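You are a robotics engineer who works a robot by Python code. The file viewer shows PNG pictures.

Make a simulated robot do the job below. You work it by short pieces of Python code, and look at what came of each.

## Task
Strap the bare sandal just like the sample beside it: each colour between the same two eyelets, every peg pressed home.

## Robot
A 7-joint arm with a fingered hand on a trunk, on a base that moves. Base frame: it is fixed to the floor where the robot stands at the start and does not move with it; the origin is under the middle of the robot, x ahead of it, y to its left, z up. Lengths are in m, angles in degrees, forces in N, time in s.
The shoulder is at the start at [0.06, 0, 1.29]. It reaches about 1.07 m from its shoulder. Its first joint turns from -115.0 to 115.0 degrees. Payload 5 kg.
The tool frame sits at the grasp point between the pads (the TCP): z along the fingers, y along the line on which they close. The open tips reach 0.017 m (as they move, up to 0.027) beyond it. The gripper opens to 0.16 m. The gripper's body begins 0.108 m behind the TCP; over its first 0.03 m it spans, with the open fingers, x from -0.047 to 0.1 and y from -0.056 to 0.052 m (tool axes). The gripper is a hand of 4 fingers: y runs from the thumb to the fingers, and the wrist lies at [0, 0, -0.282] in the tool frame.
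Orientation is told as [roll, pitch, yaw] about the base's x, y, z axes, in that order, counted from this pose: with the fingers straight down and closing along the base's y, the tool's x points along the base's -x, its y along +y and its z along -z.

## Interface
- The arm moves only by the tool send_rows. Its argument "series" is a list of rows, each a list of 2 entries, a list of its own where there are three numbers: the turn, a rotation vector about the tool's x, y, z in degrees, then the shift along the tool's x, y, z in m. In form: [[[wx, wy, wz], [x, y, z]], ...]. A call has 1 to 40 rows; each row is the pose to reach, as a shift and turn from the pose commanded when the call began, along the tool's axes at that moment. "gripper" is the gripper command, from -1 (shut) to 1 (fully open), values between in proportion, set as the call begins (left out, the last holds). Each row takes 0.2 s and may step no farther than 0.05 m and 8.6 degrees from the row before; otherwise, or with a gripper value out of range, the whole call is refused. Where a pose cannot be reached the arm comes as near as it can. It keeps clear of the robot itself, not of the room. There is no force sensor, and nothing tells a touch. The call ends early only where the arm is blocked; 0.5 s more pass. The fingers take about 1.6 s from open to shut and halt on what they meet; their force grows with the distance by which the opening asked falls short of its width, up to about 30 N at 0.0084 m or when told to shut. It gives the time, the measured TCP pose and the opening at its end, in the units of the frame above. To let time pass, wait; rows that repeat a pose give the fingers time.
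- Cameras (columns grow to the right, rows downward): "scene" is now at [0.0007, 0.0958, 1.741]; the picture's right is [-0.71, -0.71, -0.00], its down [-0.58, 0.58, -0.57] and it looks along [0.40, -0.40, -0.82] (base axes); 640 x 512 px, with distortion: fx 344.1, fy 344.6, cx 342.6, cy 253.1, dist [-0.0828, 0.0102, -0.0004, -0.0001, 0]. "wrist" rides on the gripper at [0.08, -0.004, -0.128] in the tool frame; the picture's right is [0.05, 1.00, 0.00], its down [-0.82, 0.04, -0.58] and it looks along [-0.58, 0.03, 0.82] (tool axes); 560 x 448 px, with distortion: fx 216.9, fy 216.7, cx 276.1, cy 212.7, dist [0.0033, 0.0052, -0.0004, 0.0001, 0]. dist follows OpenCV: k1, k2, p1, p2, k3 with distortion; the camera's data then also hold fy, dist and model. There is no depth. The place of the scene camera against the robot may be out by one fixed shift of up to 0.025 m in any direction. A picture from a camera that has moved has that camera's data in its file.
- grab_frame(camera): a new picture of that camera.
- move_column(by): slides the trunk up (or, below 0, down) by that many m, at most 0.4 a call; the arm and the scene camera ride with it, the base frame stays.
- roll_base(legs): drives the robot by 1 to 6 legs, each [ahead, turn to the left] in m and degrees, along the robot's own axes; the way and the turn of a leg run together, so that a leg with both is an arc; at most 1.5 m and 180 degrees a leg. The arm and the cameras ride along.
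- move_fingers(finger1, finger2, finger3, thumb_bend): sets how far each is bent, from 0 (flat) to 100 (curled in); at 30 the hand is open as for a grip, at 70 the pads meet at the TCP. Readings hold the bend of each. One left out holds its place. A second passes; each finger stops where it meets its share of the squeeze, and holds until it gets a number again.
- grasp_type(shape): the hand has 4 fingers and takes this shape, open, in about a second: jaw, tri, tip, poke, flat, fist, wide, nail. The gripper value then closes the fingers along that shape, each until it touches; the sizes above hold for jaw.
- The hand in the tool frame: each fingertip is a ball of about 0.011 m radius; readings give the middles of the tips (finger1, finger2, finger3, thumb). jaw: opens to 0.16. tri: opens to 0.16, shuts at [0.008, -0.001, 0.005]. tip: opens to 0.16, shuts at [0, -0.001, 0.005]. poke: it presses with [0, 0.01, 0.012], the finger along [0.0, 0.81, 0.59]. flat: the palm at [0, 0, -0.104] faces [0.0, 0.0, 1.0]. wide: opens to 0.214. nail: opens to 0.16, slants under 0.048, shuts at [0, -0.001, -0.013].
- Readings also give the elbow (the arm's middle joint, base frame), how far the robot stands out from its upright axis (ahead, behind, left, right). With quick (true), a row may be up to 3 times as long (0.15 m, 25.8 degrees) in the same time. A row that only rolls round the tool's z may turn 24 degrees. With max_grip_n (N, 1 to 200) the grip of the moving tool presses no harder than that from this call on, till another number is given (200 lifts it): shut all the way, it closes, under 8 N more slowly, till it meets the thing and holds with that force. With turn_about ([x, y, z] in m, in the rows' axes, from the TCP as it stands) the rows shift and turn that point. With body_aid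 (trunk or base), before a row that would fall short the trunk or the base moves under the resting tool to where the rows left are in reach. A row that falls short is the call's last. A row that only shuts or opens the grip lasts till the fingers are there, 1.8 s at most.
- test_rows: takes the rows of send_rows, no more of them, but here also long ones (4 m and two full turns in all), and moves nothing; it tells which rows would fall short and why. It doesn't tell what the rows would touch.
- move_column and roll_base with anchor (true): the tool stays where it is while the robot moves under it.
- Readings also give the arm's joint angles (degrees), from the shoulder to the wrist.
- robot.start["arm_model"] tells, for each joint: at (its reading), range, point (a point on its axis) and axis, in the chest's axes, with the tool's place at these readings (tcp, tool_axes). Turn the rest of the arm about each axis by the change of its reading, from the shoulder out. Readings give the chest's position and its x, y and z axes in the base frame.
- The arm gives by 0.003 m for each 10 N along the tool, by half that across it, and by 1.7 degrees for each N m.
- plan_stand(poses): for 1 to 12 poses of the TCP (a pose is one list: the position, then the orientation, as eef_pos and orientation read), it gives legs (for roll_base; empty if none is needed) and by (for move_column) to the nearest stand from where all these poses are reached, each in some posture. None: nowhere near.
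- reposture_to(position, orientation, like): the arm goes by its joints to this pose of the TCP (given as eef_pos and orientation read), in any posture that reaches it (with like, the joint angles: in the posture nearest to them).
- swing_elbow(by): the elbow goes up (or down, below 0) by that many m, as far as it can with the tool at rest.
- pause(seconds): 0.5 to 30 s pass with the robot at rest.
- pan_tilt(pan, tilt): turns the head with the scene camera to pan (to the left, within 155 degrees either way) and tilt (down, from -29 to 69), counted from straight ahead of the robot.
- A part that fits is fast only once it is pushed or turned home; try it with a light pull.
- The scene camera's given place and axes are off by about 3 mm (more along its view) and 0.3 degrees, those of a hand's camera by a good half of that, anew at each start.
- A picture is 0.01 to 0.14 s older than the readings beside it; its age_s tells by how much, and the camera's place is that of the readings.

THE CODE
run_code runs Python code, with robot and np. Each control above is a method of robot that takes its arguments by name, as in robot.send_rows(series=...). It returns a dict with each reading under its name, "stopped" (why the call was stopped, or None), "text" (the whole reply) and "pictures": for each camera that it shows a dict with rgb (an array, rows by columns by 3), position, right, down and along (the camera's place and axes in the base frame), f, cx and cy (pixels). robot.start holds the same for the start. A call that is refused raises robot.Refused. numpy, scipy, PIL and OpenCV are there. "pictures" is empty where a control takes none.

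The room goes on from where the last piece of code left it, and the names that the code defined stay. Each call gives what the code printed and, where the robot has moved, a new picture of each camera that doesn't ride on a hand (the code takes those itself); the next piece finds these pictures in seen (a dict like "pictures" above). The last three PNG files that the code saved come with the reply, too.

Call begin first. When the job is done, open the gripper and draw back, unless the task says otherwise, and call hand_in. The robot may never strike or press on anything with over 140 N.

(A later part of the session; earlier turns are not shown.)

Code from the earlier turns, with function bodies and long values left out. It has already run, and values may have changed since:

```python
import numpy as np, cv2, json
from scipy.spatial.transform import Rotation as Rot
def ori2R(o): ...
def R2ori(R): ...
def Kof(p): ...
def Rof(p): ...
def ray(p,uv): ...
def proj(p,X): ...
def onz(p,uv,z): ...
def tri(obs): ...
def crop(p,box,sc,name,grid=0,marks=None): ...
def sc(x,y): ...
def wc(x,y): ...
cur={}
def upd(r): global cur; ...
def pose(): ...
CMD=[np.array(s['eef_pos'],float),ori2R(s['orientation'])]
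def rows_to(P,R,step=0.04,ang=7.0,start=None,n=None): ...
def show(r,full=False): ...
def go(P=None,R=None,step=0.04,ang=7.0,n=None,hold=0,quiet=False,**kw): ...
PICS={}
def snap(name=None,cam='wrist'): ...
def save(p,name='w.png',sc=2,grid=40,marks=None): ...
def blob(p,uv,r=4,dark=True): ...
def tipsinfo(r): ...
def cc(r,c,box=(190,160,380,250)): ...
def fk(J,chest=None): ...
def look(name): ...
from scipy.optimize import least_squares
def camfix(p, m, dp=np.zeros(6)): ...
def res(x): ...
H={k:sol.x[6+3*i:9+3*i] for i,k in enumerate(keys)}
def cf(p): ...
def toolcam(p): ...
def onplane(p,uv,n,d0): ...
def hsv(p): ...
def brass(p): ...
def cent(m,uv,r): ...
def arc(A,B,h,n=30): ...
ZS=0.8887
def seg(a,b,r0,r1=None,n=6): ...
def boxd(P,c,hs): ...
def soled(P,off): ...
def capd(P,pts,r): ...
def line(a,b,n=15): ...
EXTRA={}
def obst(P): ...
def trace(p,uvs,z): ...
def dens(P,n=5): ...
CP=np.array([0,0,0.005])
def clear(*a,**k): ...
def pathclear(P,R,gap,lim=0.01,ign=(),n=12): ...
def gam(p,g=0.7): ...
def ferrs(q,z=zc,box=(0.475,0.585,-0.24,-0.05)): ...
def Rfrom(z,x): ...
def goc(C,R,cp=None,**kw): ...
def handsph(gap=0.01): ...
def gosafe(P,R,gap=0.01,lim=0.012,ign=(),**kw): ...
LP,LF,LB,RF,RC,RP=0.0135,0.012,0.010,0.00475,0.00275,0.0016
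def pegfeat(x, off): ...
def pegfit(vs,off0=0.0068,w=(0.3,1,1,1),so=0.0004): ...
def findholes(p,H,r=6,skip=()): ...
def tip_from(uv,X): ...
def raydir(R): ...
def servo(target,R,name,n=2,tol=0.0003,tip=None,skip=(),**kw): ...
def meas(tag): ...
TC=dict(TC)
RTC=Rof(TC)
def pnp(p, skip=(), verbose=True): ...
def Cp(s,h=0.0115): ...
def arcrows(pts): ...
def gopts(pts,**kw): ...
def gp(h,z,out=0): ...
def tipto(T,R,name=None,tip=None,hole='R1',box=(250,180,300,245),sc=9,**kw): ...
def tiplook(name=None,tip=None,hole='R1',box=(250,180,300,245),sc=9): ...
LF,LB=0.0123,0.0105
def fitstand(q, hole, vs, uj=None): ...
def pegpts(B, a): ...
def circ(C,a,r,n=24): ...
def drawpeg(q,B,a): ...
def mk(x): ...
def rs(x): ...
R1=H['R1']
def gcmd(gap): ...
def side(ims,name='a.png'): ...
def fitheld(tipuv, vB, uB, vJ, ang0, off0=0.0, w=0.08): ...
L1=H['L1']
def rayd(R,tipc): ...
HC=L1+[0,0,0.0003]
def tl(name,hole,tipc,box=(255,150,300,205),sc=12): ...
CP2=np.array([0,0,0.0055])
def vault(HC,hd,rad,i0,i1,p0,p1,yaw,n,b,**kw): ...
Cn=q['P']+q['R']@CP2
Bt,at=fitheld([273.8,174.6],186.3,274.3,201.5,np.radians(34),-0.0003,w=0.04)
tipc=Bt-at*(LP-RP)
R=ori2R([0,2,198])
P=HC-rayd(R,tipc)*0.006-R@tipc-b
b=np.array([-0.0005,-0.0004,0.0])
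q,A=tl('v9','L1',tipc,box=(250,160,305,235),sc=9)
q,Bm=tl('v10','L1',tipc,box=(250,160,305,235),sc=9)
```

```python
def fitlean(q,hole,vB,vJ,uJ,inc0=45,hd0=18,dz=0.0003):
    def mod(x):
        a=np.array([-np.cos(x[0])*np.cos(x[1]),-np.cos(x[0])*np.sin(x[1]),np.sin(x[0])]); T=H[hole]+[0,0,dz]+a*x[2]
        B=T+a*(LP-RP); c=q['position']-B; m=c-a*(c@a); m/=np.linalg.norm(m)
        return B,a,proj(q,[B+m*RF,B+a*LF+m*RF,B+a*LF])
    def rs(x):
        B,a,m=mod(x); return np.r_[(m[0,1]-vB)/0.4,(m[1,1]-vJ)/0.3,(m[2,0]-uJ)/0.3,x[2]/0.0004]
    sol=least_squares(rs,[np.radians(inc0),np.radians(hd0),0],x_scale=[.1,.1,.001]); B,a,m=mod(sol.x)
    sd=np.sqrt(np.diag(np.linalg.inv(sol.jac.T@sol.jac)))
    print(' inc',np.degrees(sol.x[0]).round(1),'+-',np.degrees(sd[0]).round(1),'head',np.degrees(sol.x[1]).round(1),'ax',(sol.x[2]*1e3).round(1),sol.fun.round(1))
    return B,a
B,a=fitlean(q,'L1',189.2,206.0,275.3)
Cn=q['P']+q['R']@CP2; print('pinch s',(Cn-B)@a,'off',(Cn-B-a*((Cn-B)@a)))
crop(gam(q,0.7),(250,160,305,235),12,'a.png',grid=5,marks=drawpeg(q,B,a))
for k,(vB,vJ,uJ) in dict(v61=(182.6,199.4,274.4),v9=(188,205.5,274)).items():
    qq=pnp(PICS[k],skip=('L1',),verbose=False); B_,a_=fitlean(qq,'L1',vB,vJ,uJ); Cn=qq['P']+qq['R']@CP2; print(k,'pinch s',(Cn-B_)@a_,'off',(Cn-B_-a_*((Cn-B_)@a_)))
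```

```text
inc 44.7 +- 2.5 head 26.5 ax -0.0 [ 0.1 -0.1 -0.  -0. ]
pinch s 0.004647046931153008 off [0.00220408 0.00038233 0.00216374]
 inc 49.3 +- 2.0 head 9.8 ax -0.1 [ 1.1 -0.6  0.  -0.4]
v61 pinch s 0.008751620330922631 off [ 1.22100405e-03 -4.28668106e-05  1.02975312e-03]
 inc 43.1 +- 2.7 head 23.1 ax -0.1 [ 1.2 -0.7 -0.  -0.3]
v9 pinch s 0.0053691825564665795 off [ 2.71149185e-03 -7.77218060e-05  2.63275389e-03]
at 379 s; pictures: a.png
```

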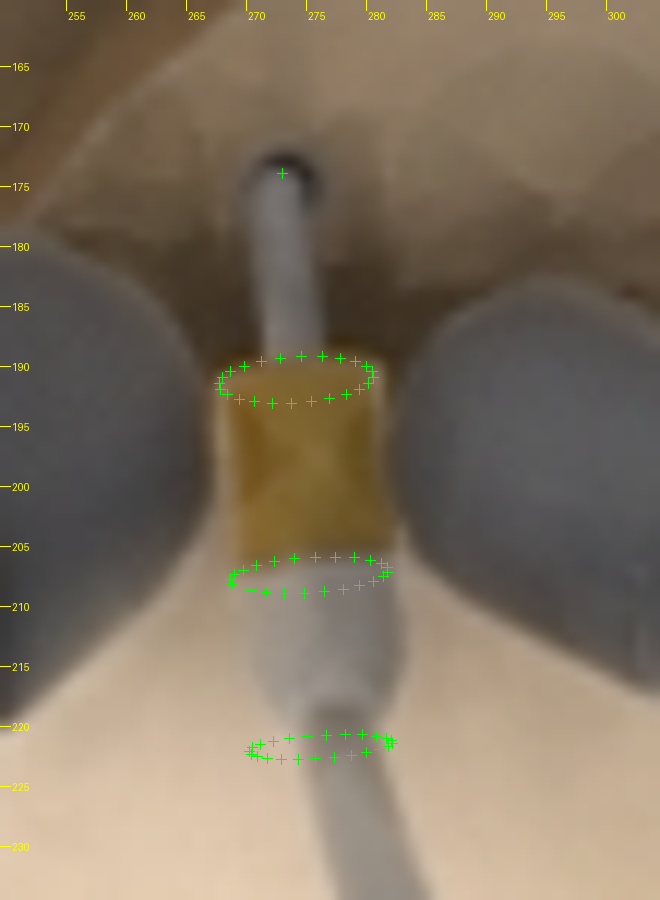

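```python
go(hold=2,gripper=-0.75,quiet=True)
go(CMD[0]+[0.002,-0.001,0.012],[0,3,197],step=0.003,quiet=True)
q,A=tl('v11','L1',tipc,box=(235,150,325,260),sc=6)
go(CMD[0]+[0.004,-0.002,0.035],[0,8,193],step=0.007,quiet=True)
go([0.568,-0.49,0.985],[0,20,188],step=0.012,gripper=-0.45,quiet=True)
p=look('v12'); q=pnp(p,skip=('L1',)); Bm=crop(gam(q,0.8),(230,140,320,250),6,None,grid=10,marks=proj(q,[L1]))
side([A,Bm]); save(p)
```

```text
t 382.5 pos [0.5669, -0.4788, 0.9209] ori [0.0, 2.9, -163.0] gap 0.0198 stop None | err mm [ 0.2 -0.2  0.2] [-0.   0.1 -0. ] J [24.1, 60.5, -37.9, 68.2, 19.6, 73.7, -13.0]
  pnp ['R4', 'R3', 'L4'] d mm [-0.47 -0.69 -0.12] deg [-0.   -0.01  0.06] max res 0.08
 tip-hole mm [ 2.6 -1.5 12. ] hole px [[271.  171.2]] tip px [[273.8 174.7]] bias [-0.4 -0.8 -0. ] gap 0.0198
t 385.7 pos [0.5678, -0.4903, 0.9849] ori [0.0, 19.8, -171.9] gap 0.0431 stop None | err mm [-0.2 -0.3 -0.1] [-0.   0.2  0.1] J [29.9, 49.7, -33.4, 78.5, 33.3, 67.6, -16.7]
  pnp ['R4', 'R3', 'L4', 'L3'] d mm [-0.08 -0.78 -0.04] deg [-0.07  0.01 -0.08] max res 0.12
at 386 s; pictures: scene, a.png, w.png
```

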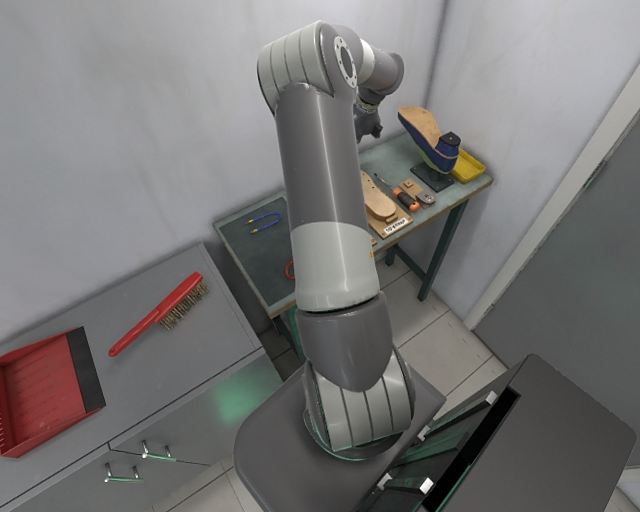

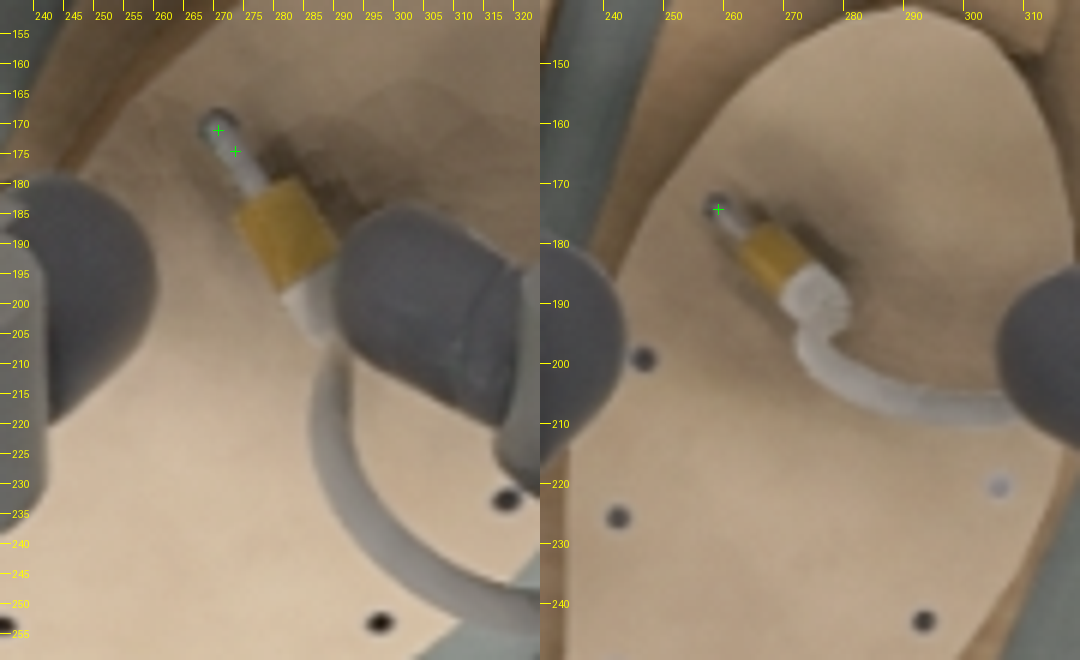

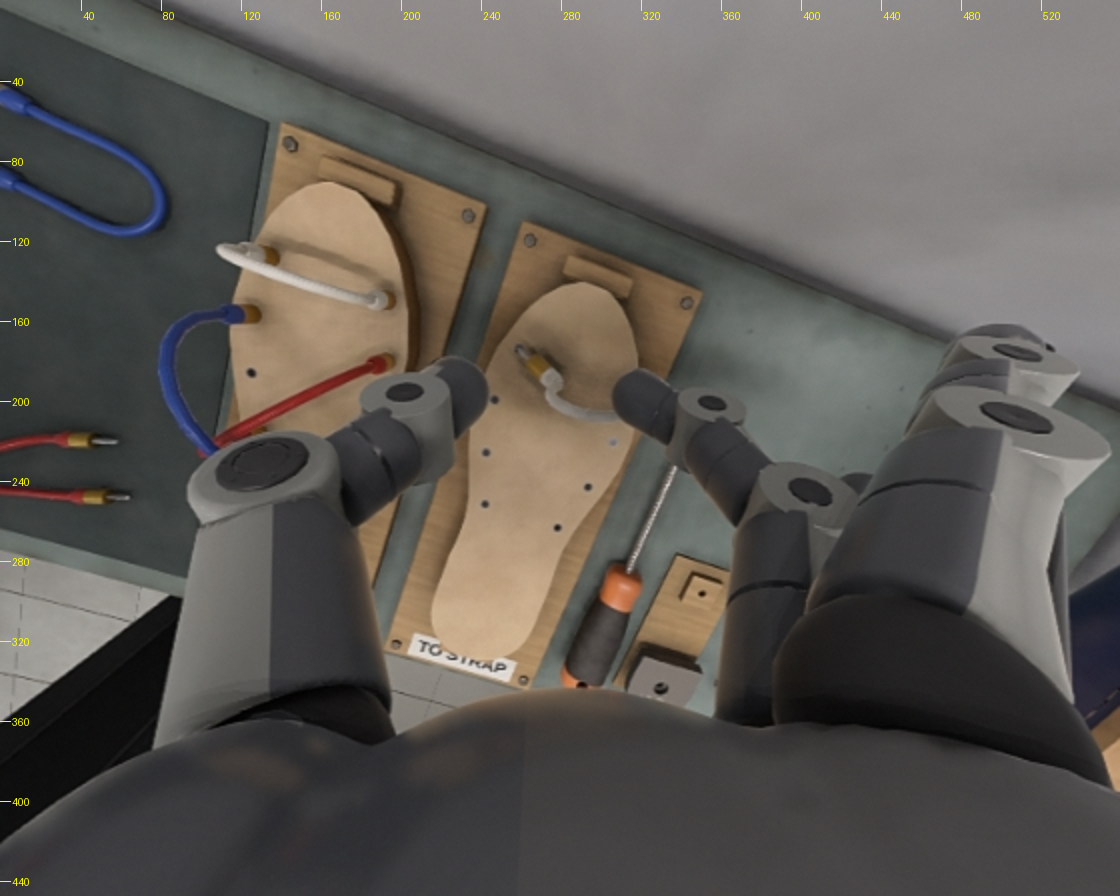

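```python
EXTRA['loop']=(arc(R1+[0,0,0.01],np.array([0.558,-0.498,ZS+0.01]),0.058),0.004)
gosafe([0.53,-0.49,1.01],[0,40,165],0.045,0.008,quiet=True)
print(pathclear([0.50,-0.47,0.985],[0,55,150],0.045,0.02))
gosafe([0.50,-0.47,0.985],[0,55,150],0.045,0.008,hold=1)
p=look('v13'); q13=pnp(p,skip=('L1',)); q12=pnp(PICS['v12'],skip=('L1',))
u=proj(q13,L1)[0].astype(int); print(u)
crop(gam(q13,0.8),(u[0]-20,u[1]-50,u[0]+60,u[1]+25),12,'a.png',grid=5,marks=proj(q13,[L1])); crop(gam(q12,0.8),(250,165,295,210),16,'b.png',grid=5)
```

```text
{}
t 388.3 pos [0.5008, -0.4696, 0.9837] ori [0.4, 54.8, 150.3] gap 0.0432 stop None | err mm [ 0.8  0.4 -1.3] [-0.1  0.3 -0. ] J [31.6, 35.8, -27.2, 125.0, 123.4, 51.8, -70.9]
t 388.9 pos [0.501, -0.4699, 0.9835] ori [0.3, 54.8, 150.3] gap 0.0432 stop None | err mm [ 1.   0.1 -1.5] [-0.1  0.3  0.1] J [31.6, 35.8, -27.2, 124.9, 123.3, 51.8, -70.7]
  pnp ['R4', 'L4', 'L3', 'L2'] d mm [-0.84 -1.01  0.13] deg [-0.06  0.03 -0.02] max res 0.08
  pnp ['R4', 'R3', 'L4', 'L3'] d mm [-0.08 -0.78 -0.04] deg [-0.07  0.01 -0.08] max res 0.12
[244 180]
at 389 s; pictures: scene, a.png, b.png
```

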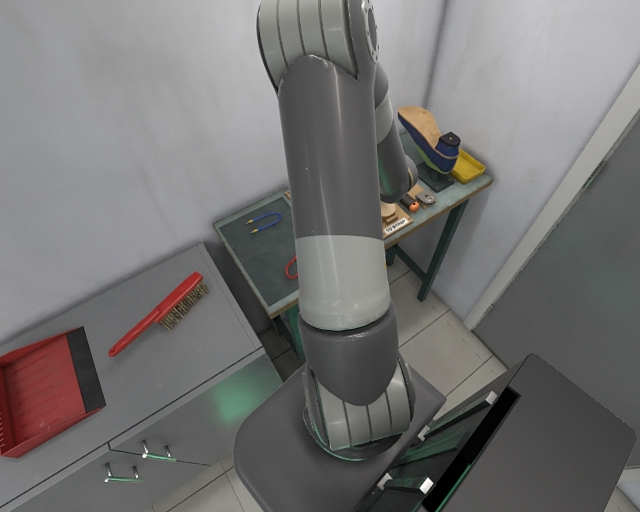

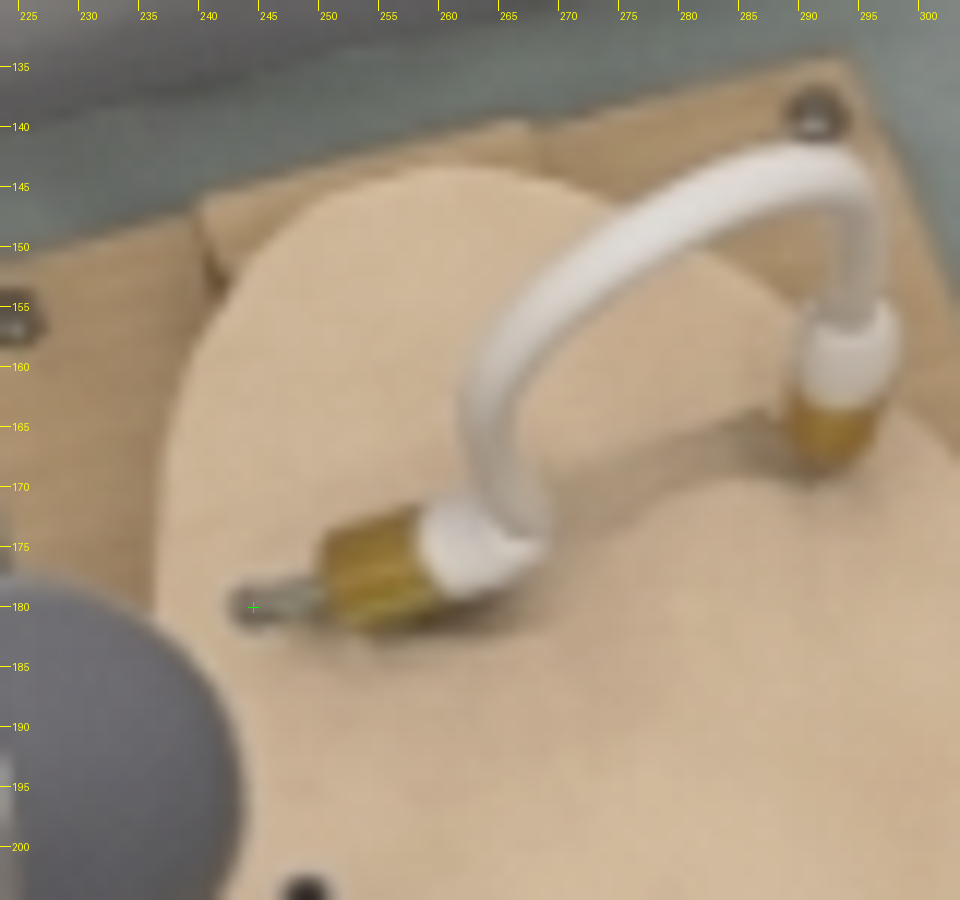

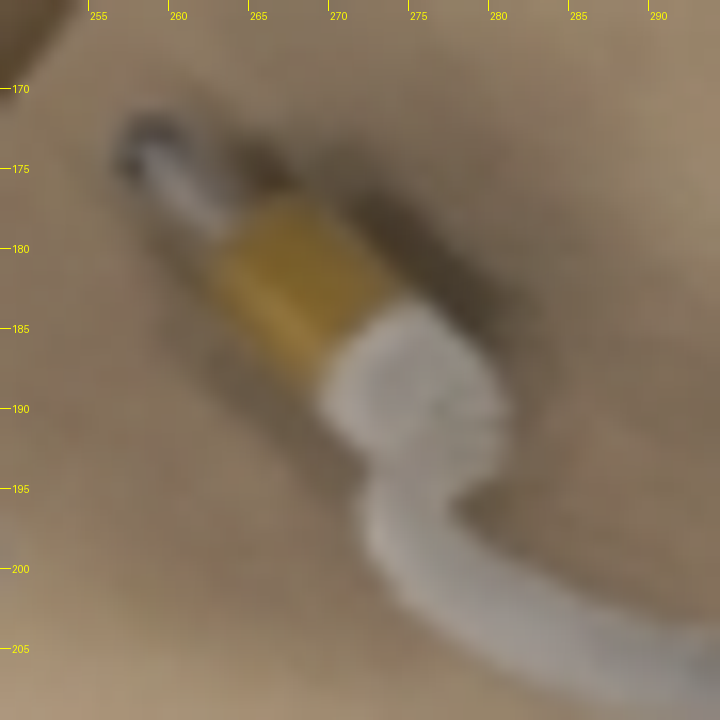

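```python
J,r=tri([(q13,np.array([260.3,175.4])),(q12,np.array([272.3,186.3]))]); print(J,r)
Bq,r=tri([(q13,np.array([251.6,178.1])),(q12,np.array([265.3,179.7]))]); print(Bq,r,np.linalg.norm(J-Bq))
a=(J-HC); print(np.linalg.norm(a)); a/=np.linalg.norm(a); print('inc',np.degrees(np.arcsin(a[2])),'head',np.degrees(np.arctan2(-a[1],-a[0])))
Pa=a; PB=J-a*LF
side([crop(gam(q13,0.8),(235,160,280,195),12,None,grid=5,marks=drawpeg(q13,PB,Pa)),crop(gam(q12,0.8),(250,165,295,200),12,None,grid=5,marks=drawpeg(q12,PB,Pa))])
for s in (0.012,0.015):
  C=PB+Pa*s; print(s,C,C[2]-ZS)
  for yaw in (60,70):
    for pit in (-38,-30,-20,-10):
        R=ori2R([0,pit,yaw]); P=C-R@CP
        print('  ',yaw,pit,clear(P,R,0.018,0.012,ign=('loop',)))
for yaw in (60,75,90):
    for pit in (15,25,35,45):
        R=ori2R([0,pit,yaw]); P=L1+[0,0,0.017]-R@CP
        print('ins',yaw,pit,clear(P,R,0.008,0.012,ign=('loop',)))
```

```text
[ 0.5647023  -0.48988202  0.90068691] [array([-0.3,  0. ]), array([0.2, 0.1])]
[ 0.56951615 -0.48093004  0.89385836] [array([-0.,  0.]), array([0., 0.])] 0.012245013810653425
0.022128092071999485
inc 31.63809858701227 head 62.24134164627331
0.012 [ 0.56482126 -0.489656    0.90052954] 0.011829543307025236
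   60 -38 [(-15.3, 'f1', 'sole'), (-0.4, 'th', 'sole'), (0.0, 'f2', 'sole'), (9.0, 'th', 'Qpeg'), (10.4, 'f1', 'boards')]
   60 -30 [(-11.6, 'f1', 'sole'), (-0.3, 'th', 'sole'), (-0.0, 'f2', 'sole'), (11.9, 'th', 'Qpeg')]
   60 -20 [(-6.6, 'f1', 'sole'), (-0.2, 'th', 'sole'), (-0.1, 'f2', 'sole')]
   60 -10 [(-1.4, 'f1', 'sole'), (-0.2, 'f2', 'sole'), (-0.2, 'th', 'sole')]
   70 -38 [(-15.3, 'f1', 'sole'), (-0.4, 'th', 'sole'), (0.0, 'f2', 'sole'), (10.4, 'f1', 'boards')]
   70 -30 [(-11.6, 'f1', 'sole'), (-0.3, 'th', 'sole'), (-0.0, 'f2', 'sole')]
   70 -20 [(-6.6, 'f1', 'sole'), (-0.2, 'th', 'sole'), (-0.1, 'f2', 'sole')]
   70 -10 [(-1.4, 'f1', 'sole'), (-0.2, 'f2', 'sole'), (-0.2, 'th', 'sole')]
0.015 [ 0.56363167 -0.4919162   0.9021032 ] 0.013403199733988624
   60 -38 [(-13.7, 'f1', 'sole'), (1.2, 'th', 'sole'), (1.6, 'f2', 'sole'), (7.4, 'th', 'Qpeg'), (12.0, 'f1', 'boards')]
   60 -30 [(-10.0, 'f1', 'sole'), (1.3, 'th', 'sole'), (1.5, 'f2', 'sole'), (10.3, 'th', 'Qpeg')]
   60 -20 [(-5.0, 'f1', 'sole'), (1.3, 'th', 'sole'), (1.5, 'f2', 'sole')]
   60 -10 [(0.1, 'f1', 'sole'), (1.4, 'f2', 'sole'), (1.4, 'th', 'sole')]
   70 -38 [(-13.7, 'f1', 'sole'), (1.2, 'th', 'sole'), (1.6, 'f2', 'sole'), (12.0, 'f1', 'boards')]
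   70 -30 [(-10.0, 'f1', 'sole'), (1.3, 'th', 'sole'), (1.5, 'f2', 'sole')]
   70 -20 [(-5.0, 'f1', 'sole'), (1.3, 'th', 'sole'), (1.5, 'f2', 'sole')]
   70 -10 [(0.1, 'f1', 'sole'), (1.4, 'f2', 'sole'), (1.4, 'th', 'sole')]
ins 60 15 [(-11.2, 'f3', 'sstraps'), (-1.4, 'wrist', 'wall'), (2.2, 'f3', 'ssole'), (5.0, 'th', 'sole'), (5.1, 'f2', 'sole')]
ins 60 25 [(-20.9, 'wrist', 'wall'), (-14.0, 'f3', 'sstraps'), (-1.5, 'f3', 'ssole'), (2.4, 'palm', 'wall'), (5.0, 'th', 'sole'), (5.2, 'f2', 'sole')]
ins 60 35 [(-39.0, 'wrist', 'wall'), (-14.9, 'f3', 'sstraps'), (-6.6, 'palm', 'wall'), (-2.2, 'f3', 'ssole'), (4.9, 'th', 'sole'), (5.3, 'f2', 'sole'), (10.0, 'f2', 'sstraps'), (11.3, 'th', 'wall')]
ins 60 45 [(-54.9, 'wrist', 'wall'), (-15.2, 'f3', 'sstraps'), (-14.2, 'palm', 'wall'), (-3.7, 'f3', 'ssole'), (1.6, 'f2', 'sstraps'), (4.8, 'th', 'sole'), (5.4, 'f2', 'sole'), (8.3, 'th', 'wall'), (8.7, 'palm', 'sstraps')]
ins 75 15 [(5.0, 'th', 'sole'), (5.1, 'f2', 'sole')]
ins 75 25 [(2.3, 'f3', 'sstraps'), (5.0, 'th', 'sole'), (5.2, 'f2', 'sole')]
ins 75 35 [(-11.7, 'f3', 'sstraps'), (4.9, 'th', 'sole'), (5.3, 'f2', 'sole'), (9.8, 'wrist', 'wall')]
ins 75 45 [(-10.5, 'f3', 'sstraps'), (4.0, 'palm', 'sstraps'), (4.2, 'f2', 'sstraps'), (4.8, 'th', 'sole'), (5.2, 'wrist', 'wall'), (5.4, 'f2', 'sole'), (11.1, 'f3', 'ssole')]
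ins 90 15 [(5.1, 'f2', 'sole'), (5.1, 'f3', 'sole'), (5.1, 'th', 'sole')]
ins 90 25 [(0.6, 'f3', 'sole'), (5.0, 'th', 'sole'), (5.2, 'f2', 'sole')]
ins 90 35 [(-3.6, 'f3', 'sole'), (3.6, 'f3', 'sstraps'), (4.9, 'th', 'sole'), (5.3, 'f2', 'sole'), (8.7, 'palm', 'sstraps')]
ins 90 45 [(-13.5, 'f3', 'sstraps'), (-12.6, 'palm', 'sstraps'), (-7.0, 'f3', 'sole'), (4.8, 'th', 'sole'), (5.4, 'f2', 'sole')]
at 389 s; pictures: a.png
```

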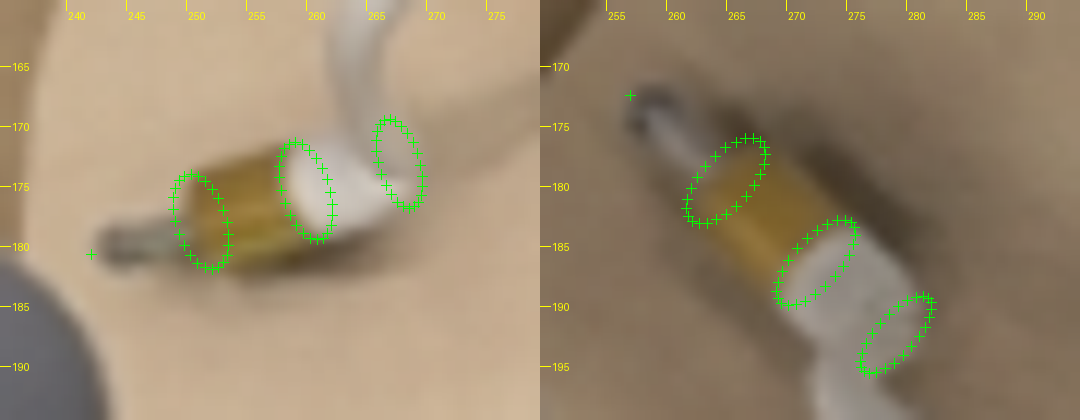

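```python
T=PB+Pa*0.020; Qt=R1+[0,0,0.029]
n=np.cross(T-Qt,[0,0,1]); n/=np.linalg.norm(n)
loop=np.array([onplane(q13,uv,n,n@Qt) for uv in [(294.5,155),(295,149),(292,144),(285,145),(276,150),(268,156),(264,163),(265,170)]]); print(loop.round(4))
EXTRA['loop']=(np.vstack([line(loop[i],loop[i+1]) for i in range(len(loop)-1)]),0.003)
C=PB+Pa*0.012
gosafe([0.52,-0.49,1.02],[0,15,120],0.045,0.01,quiet=True,gripper=-0.76)
gosafe([0.55,-0.49,1.0],[0,-15,70],0.02,0.01,quiet=True)
R=ori2R([0,-28,62])
for d in [(0.002,0.004,0.06),(0.001,0.002,0.02)]:
    P=C+np.array(d)-R@CP2
    print(pathclear(P,R,0.02,0.008))
    gosafe(P,R,0.02,0.001,step=0.012,quiet=True)
p=look('v14'); q=pnp(p,skip=('L1',)); tipsinfo(cur)
crop(gam(q,0.8),(230,170,320,260),11,'a.png',grid=10,marks=drawpeg(q,PB,Pa)); save(p)
```

```text
[[ 0.5633 -0.5332  0.915 ]
 [ 0.5632 -0.532   0.9269]
 [ 0.563  -0.5266  0.9389]
 [ 0.5626 -0.5177  0.9429]
 [ 0.5621 -0.5074  0.9416]
 [ 0.5618 -0.4983  0.9378]
 [ 0.5616 -0.4936  0.9286]
 [ 0.5616 -0.4948  0.9138]]
{}
{('f2', 'loop'): (7.6, 0.75)}
t 397.8 pos [0.5657, -0.49, 0.9253] ori [0.0, -27.7, 61.9] gap 0.0183 stop None | err mm [ 1.1 -0.1 -0.1] [-0.3  0.1 -0.1] J [39.7, 73.3, -39.3, 44.8, 25.4, 109.5, 101.4]
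  pnp ['L3', 'L2'] d mm [-2.07 -1.56 -0.86] deg [-0.03 -0.03  0.06] max res 0.06
tip gap 0.0183 bend [2.0, 65.0, 2.0, 66.0] [[0.0305, 0.1255, -0.0152], [0.0, 0.0201, 0.0062], [-0.0299, 0.1249, -0.0145], [0.0, -0.0214, 0.0046]]
at 398 s; pictures: scene, a.png, w.png
```

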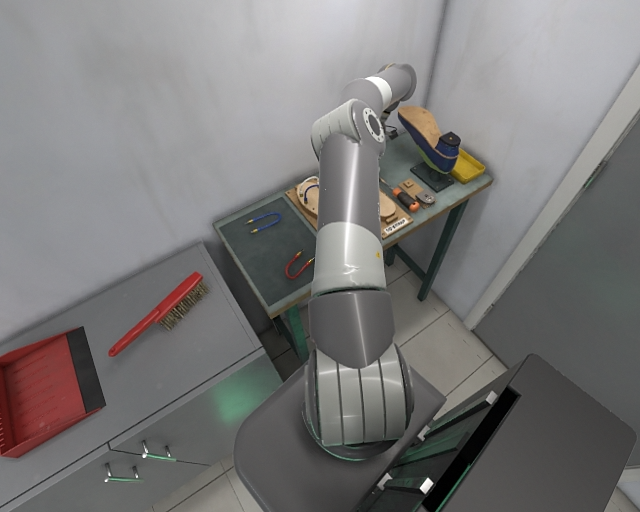

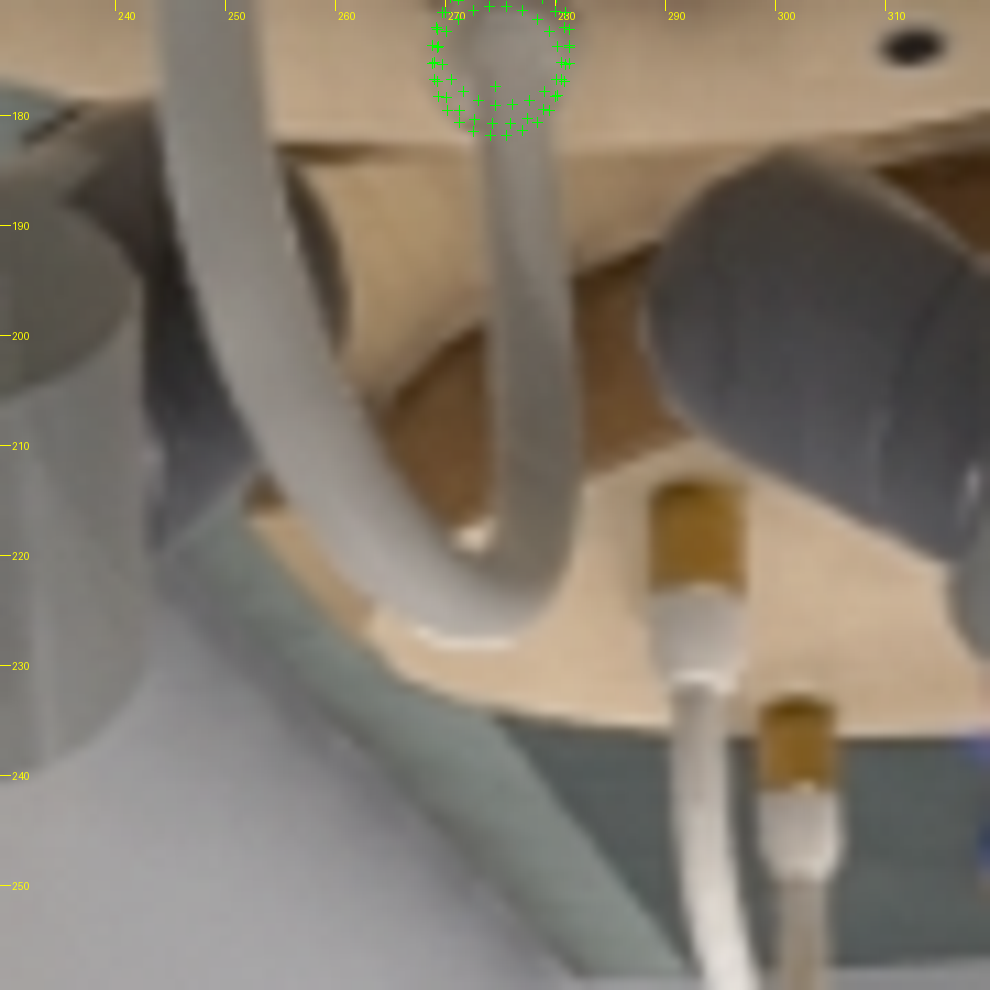

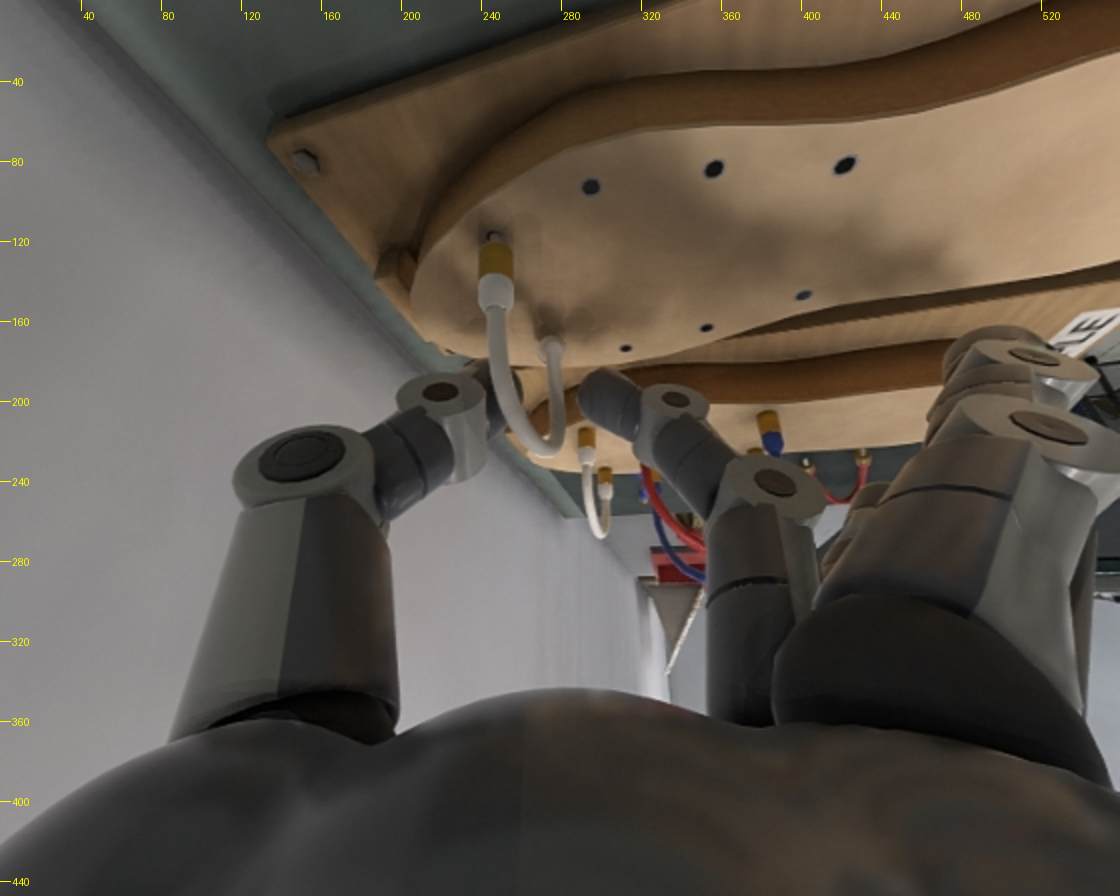

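```python
print(proj(q,[H[k] for k in ('R2','R3','R4','L4','L3','L2')]).round(1))
crop(gam(q,0.8),(280,70,440,190),6,'a.png',grid=10,marks=proj(q,[H[k] for k in ('R2','R3','R4','L4','L3','L2')]))
```

```text
[[295.1  93. ]
 [356.6  83.7]
 [422.   81.9]
 [401.4 147.3]
 [352.9 163.5]
 [312.5 173.8]]
at 398 s; pictures: a.png
```

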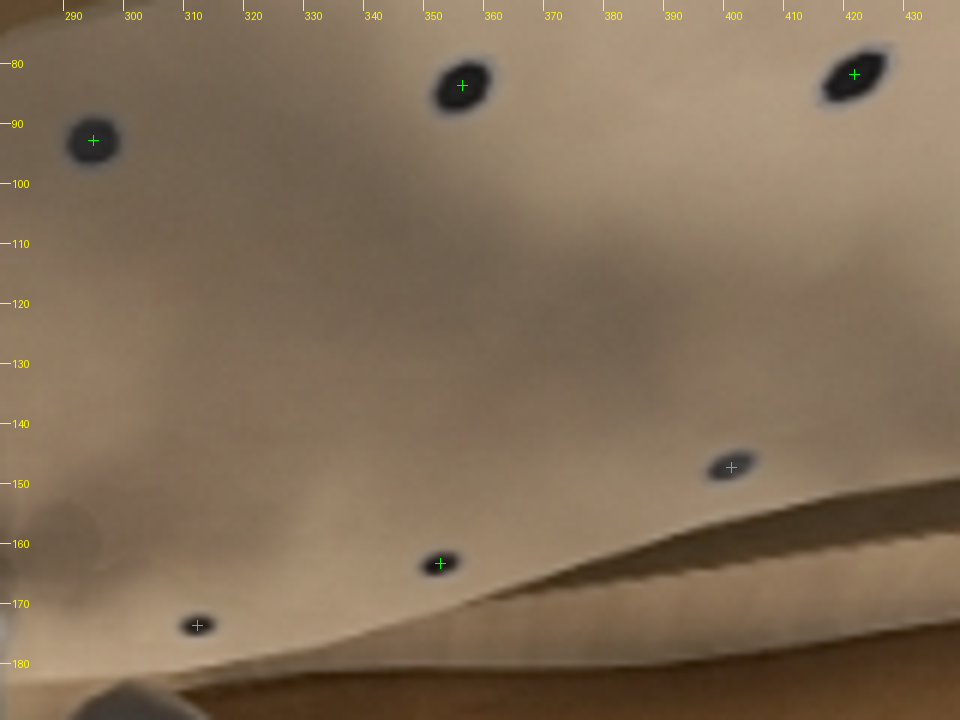

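```python
b=q['P']-CMD[0]; print(b*1e3)
Cw=C+[0,0,0.0006]
go(Cw+[0,0,0.005]-R@CP2-b,R,step=0.005,quiet=True)
go(Cw-R@CP2-b,R,step=0.002,hold=1,quiet=True)
p=look('v15'); q=pnp(p,skip=('L1',)); Cn=q['P']+q['R']@CP2; print('s',(Cn-PB)@Pa,'off',((Cn-PB-Pa*((Cn-PB)@Pa))*1e3).round(1),'h',Cn[2]-ZS,(q['P']-CMD[0])*1e3)
crop(gam(q,0.8),(240,160,310,230),13,'a.png',grid=10,marks=np.vstack([drawpeg(q,PB,Pa),proj(q,[H['L2']])]))
```

```text
[-1.5273318  -1.59003096 -0.90784524]
t 400.3 pos [0.566, -0.4911, 0.9091] ori [-0.1, -27.7, 62.0] gap 0.0186 stop None | err mm [ 0.9 -0.8  2.2] [-0.3  0.1 -0. ] J [40.0, 74.8, -38.9, 44.2, 26.6, 108.0, 101.8]
  pnp [] d mm [0. 0. 0.] deg [0. 0. 0.] max res None
s 0.012385161665551777 off [2.5 1.1 3.5] h 0.01553034247527263 [ 0.86363118 -0.75417625  2.2063997 ]
at 400 s; pictures: scene, a.png
```

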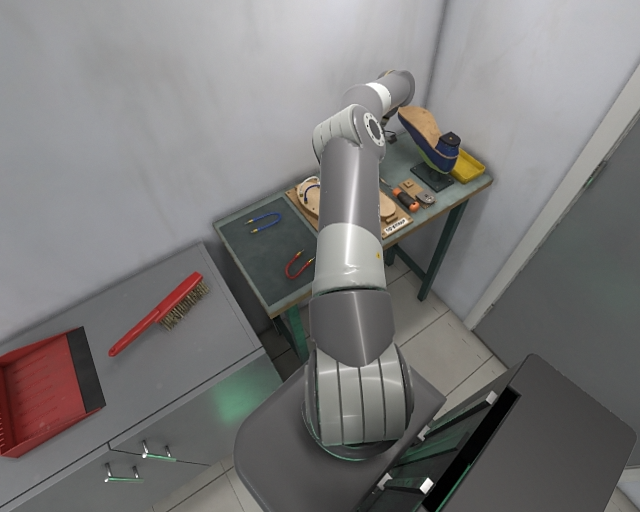

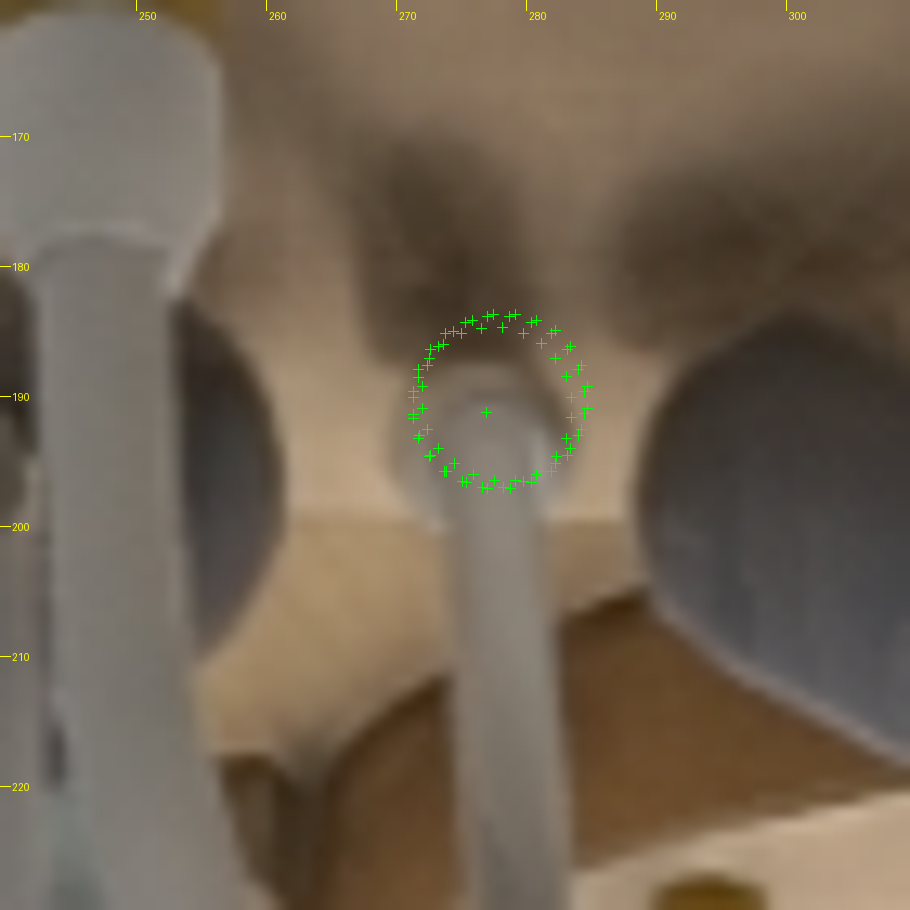

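```python
def findholes2(p,H,r=5,skip=()):
    out={}; g=p['rgb'][:,:,0].astype(float); bl=p['rgb'][:,:,2].astype(float)
    for k,X in H.items():
        if k in skip: continue
        uv=proj(p,X)[0]
        if not(16<uv[0]<544 and 16<uv[1]<432): continue
        rim=proj(p,circ(X,np.array([0,0,1.]),0.0022,16))-uv; out_=proj(p,circ(X,np.array([0,0,1.]),0.0048,16))-uv
        inn=np.vstack([rim*0.6,rim*0.3,[[0,0]]])
        def samp(im,P): return cv2.remap(im.astype(np.float32),P[:,0].astype(np.float32)[None],P[:,1].astype(np.float32)[None],cv2.INTER_LINEAR)[0]
        best=None
        for du in np.arange(-r,r+.1,0.5):
            for dv in np.arange(-r,r+.1,0.5):
                c=uv+[du,dv]; o=samp(g,c+out_); s=o.min()-samp(g,c+inn).mean()
                if best is None or s>best[0]: best=(s,c,o)
        s,c,o=best; ob=samp(bl,c+out_)
        if s<18 or o.min()<55 or (o-ob).min()<10 or o.max()-o.min()>1.0*s+10 or np.abs(c-uv).max()>r-0.4: continue
        # weighted centroid inside the ellipse
        M=np.cov(rim.T)*2; Mi=np.linalg.inv(M); R_=int(np.abs(rim).max()*1.6)+3
        for it in range(3):
            ys,xs=np.mgrid[int(c[1])-R_:int(c[1])+R_+1,int(c[0])-R_:int(c[0])+R_+1]; d=np.stack([xs-c[0],ys-c[1]],-1); e=np.sqrt(np.einsum('...i,ij,...j',d,Mi,d))
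            o=samp(g,c+out_); A=np.c_[np.ones(16),out_]; co=np.linalg.lstsq(A,o,rcond=None)[0]; bg=co[0]+d@co[1:]
            w=np.clip(bg-g[ys,xs]-0.25*s,0,None)*(e<1.6); c=np.array([(w*xs).sum(),(w*ys).sum()])/w.sum()
        out[k]=c
    return out
def pnp(p,skip=(),verbose=True,r=6):
    P0=(p['tcp'][0]+p['cmd'][0])/2 if np.linalg.norm(p['tcp'][0]-p['cmd'][0])<0.003 else p['tcp'][0]
    P0=P0+[-0.0005,-0.0009,0]; Rp=p['tcp'][1]
    def mk(x):
        P=P0+x[3:]; R=Rot.from_rotvec(x[:3]).as_matrix()@Rp; q=dict(p)
        q['position']=P+R@TC['position']; q['right'],q['down'],q['along']=(R@RTC).T; q['P']=P;q['R']=R; return q
    ob=findholes2(mk(np.zeros(6)),H,r,tuple(skip)+tuple(USED))
    def rs(x):
        q=mk(x); return np.concatenate([(proj(q,H[k])[0]-uv)/0.12 for k,uv in ob.items()]+[x[:3]/0.0025,x[3:]/0.0008])
    sol=least_squares(rs,np.zeros(6),x_scale=0.001,loss='soft_l1'); x=sol.x
    if verbose: print('  pnp',list(ob),'d mm',(x[3:]*1000).round(2),'deg',np.degrees(x[:3]).round(2),'max res',np.abs(sol.fun[:-6]*0.12).max().round(2) if ob else None)
    return mk(x)
USED=['R1','L1']
for k in ('v13','v14','v15'):
    q=pnp(PICS[k]); print(k,((q['P']-q['cmd'][0])*1e3).round(1))
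def pinchinfo(q,B,a):
    Cn=q['P']+q['R']@CP2; print('  s',round((Cn-B)@a*1e3,1),'off',((Cn-B-a*((Cn-B)@a))*1e3).round(1),'h',round((Cn[2]-ZS)*1e3,1),'bias',((q['P']-q['cmd'][0])*1e3).round(1))
pinchinfo(q,PB,Pa)
crop(gam(q,0.8),(240,160,310,230),13,'a.png',grid=10,marks=np.vstack([drawpeg(q,PB,Pa),proj(TC,[CP2,[0,0.0201,0.0062],[0,-0.0214,0.0046]])]))
```

```text
pnp ['R4', 'L4', 'L3', 'L2'] d mm [-0.42 -0.18  0.3 ] deg [-0.02  0.01 -0.01] max res 0.04
v13 [-0.4 -1.  -0.5]
  pnp ['R4', 'R3', 'R2', 'L4', 'L3', 'L2'] d mm [-1.61 -0.79 -0.85] deg [ 0.09 -0.06  0.11] max res 0.16
v14 [-1.6 -1.7 -0.9]
  pnp ['R4', 'R3', 'R2', 'L4', 'L3'] d mm [-0.77 -0.32 -0.91] deg [ 0.21 -0.07  0.08] max res 0.12
v15 [-0.8 -1.6  0.2]
  s 12.6 off [0.9 0.5 1.4] h 13.5 bias [-0.8 -1.6  0.2]
at 400 s; pictures: a.png
```

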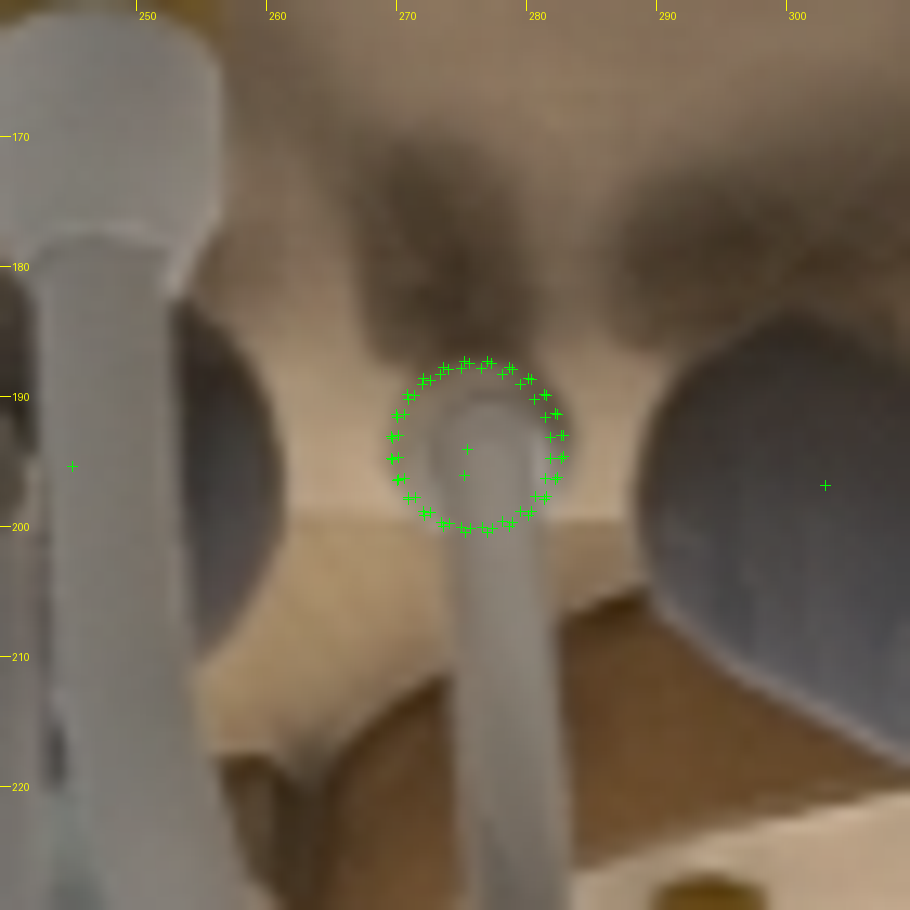

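```python
hd=-Pa.copy(); hd[2]=0; hd/=np.linalg.norm(hd); lat=R[:,1]
go(CMD[0]-hd*0.0015+[0,0,-0.001]+lat*0.0005,hold=1,quiet=True)
p=look('v16'); q=pnp(p); pinchinfo(q,PB,Pa)
A=crop(gam(q,0.8),(250,170,300,220),11,None,grid=10,marks=proj(TC,[CP2]))
go(hold=8,gripper=-1,max_grip_n=2,quiet=True)
p=look('v17'); q=pnp(p); pinchinfo(q,PB,Pa); tipsinfo(cur)
Bm=crop(gam(q,0.8),(250,170,300,220),11,None,grid=10,marks=proj(TC,[CP2]))
side([A,Bm])
```

```text
t 401.5 pos [0.5657, -0.491, 0.9089] ori [-0.3, -27.8, 62.1] gap 0.0195 stop None | err mm [1.7 0.4 3. ] [-0.3 -0.1 -0. ] J [40.1, 74.9, -38.9, 44.2, 26.7, 108.0, 101.6]
  pnp ['R4', 'R3', 'R2', 'L4', 'L3'] d mm [-1.22  0.   -2.1 ] deg [ 0.26 -0.04  0.16] max res 0.14
  s 12.6 off [0.6 0.5 1.1] h 13.2 bias [-0.  -0.5  0.9]
t 404.7 pos [0.5657, -0.4919, 0.9084] ori [-0.3, -27.9, 62.1] gap 0.0061 stop None | err mm [ 1.7 -0.5  2.5] [-0.2 -0.2 -0. ] J [40.3, 75.0, -38.8, 43.7, 26.6, 108.2, 101.7]
  pnp ['R4', 'R3', 'R2', 'L4', 'L3'] d mm [-1.04 -0.25 -0.94] deg [ 0.12 -0.07  0.11] max res 0.13
  s 13.7 off [1.2 0.2 1.2] h 13.9 bias [ 0.2 -1.6  1.6]
tip gap 0.0061 bend [9.0, 69.0, 9.0, 68.0] [[0.0297, 0.1162, -0.0066], [0.0006, 0.0132, 0.0072], [-0.0295, 0.116, -0.0082], [0.0003, -0.017, 0.0042]]
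at 405 s; pictures: scene, a.png
```

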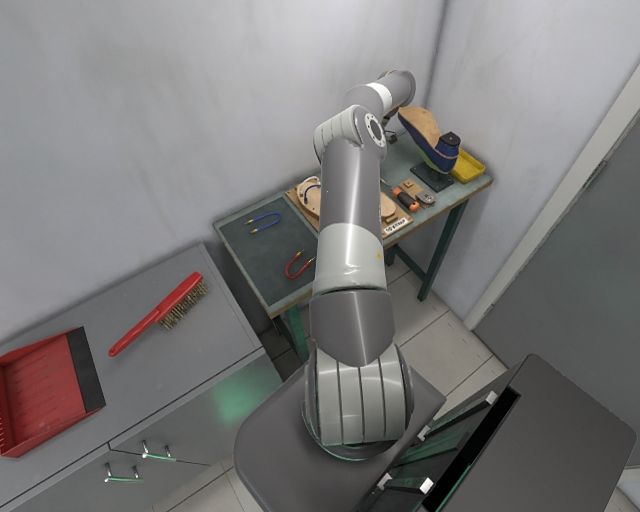

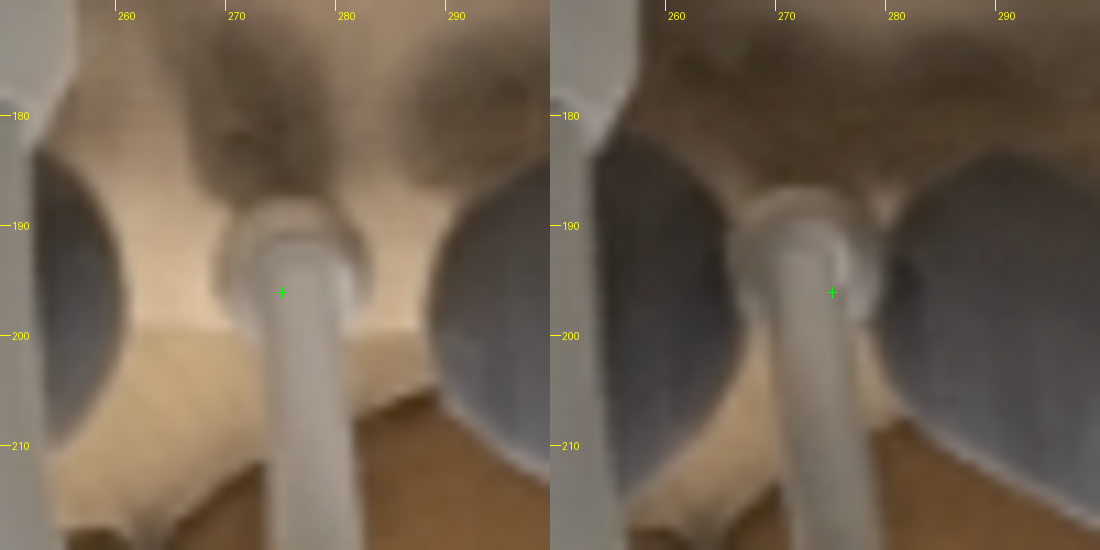

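```python
go(hold=2,gripper=-0.80,max_grip_n=200,quiet=True)
b=np.array([-0.0012,-0.0016,-0.0005])
Cw=PB+Pa*0.0168+lat*0.0008
go(Cw+[0,0,0.002]-R@CP2-b,R,step=0.002,quiet=True)
go(Cw-R@CP2-b,R,hold=1,quiet=True)
p=look('v18'); q=pnp(p); pinchinfo(q,PB,Pa)
A=crop(gam(q,0.8),(250,170,300,220),11,'a.png',grid=10,marks=np.vstack([proj(TC,[CP2]),proj(q,circ(PB+Pa*LF,Pa,RF))]))
```

```text
t 408.7 pos [0.5619, -0.4936, 0.9088] ori [0.2, -27.9, 62.0] gap 0.0161 stop None | err mm [-0.3 -0.   0.4] [-0.   0.2  0.1] J [40.5, 75.0, -38.9, 43.8, 26.1, 108.7, 101.4]
  pnp ['R4', 'R3', 'R2', 'L4', 'L3'] d mm [-1.22 -0.27 -0.63] deg [-0.01 -0.12 -0.09] max res 0.31
  s 16.8 off [-1.4  0.8  0.1] h 14.4 bias [-1.9 -1.2 -0.4]
at 409 s; pictures: scene, a.png
```

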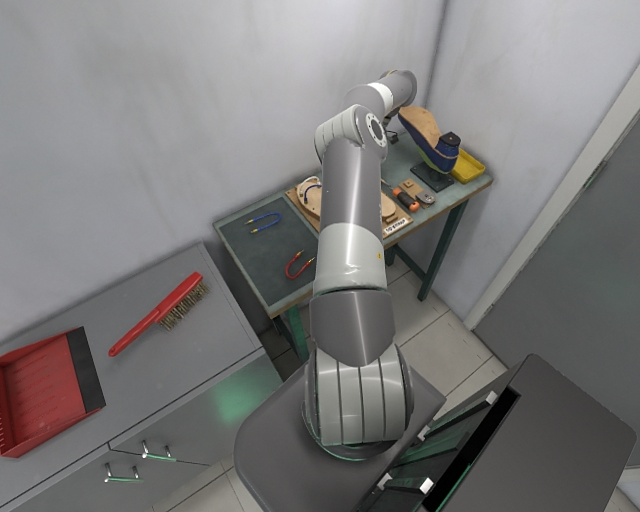

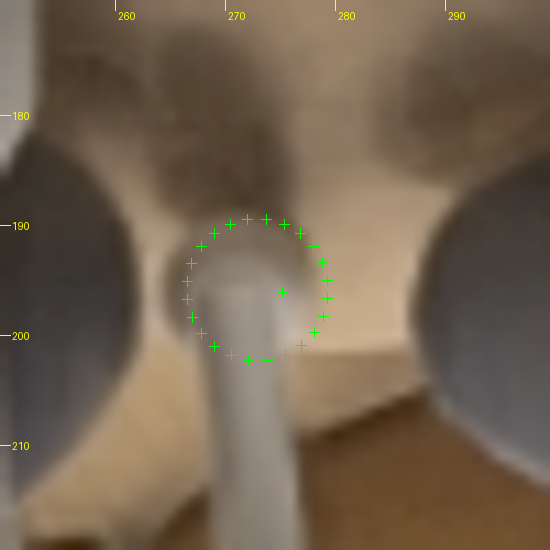

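```python
go(CMD[0]-lat*0.0013,hold=1,quiet=True)
go(hold=8,gripper=-1,max_grip_n=2,quiet=True)
p=look('v19'); q=pnp(p); pinchinfo(q,PB,Pa); tipsinfo(cur)
A=crop(gam(q,0.8),(250,170,300,220),11,'a.png',grid=10,marks=np.vstack([proj(TC,[CP2]),proj(q,circ(PB+Pa*LF,Pa,RF))]))
```

```text
t 412.4 pos [0.5634, -0.4941, 0.9078] ori [0.2, -27.9, 62.0] gap 0.0065 stop None | err mm [ 0.1  0.1 -0.6] [-0.   0.2  0.1] J [40.7, 75.2, -38.8, 43.2, 26.1, 108.9, 101.6]
  pnp ['R4', 'R3', 'R2', 'L4', 'L3'] d mm [-1.13  0.06 -0.6 ] deg [ 0.08 -0.07 -0.03] max res 0.14
  s 16.1 off [-0.2  0.1 -0.1] h 14.0 bias [-1.6 -0.8 -0.9]
tip gap 0.0065 bend [10.0, 68.0, 10.0, 68.0] [[0.0302, 0.1154, -0.007], [0.0003, 0.0141, 0.006], [-0.03, 0.1151, -0.0082], [-0.0005, -0.0163, 0.0033]]
at 412 s; pictures: scene, a.png
```

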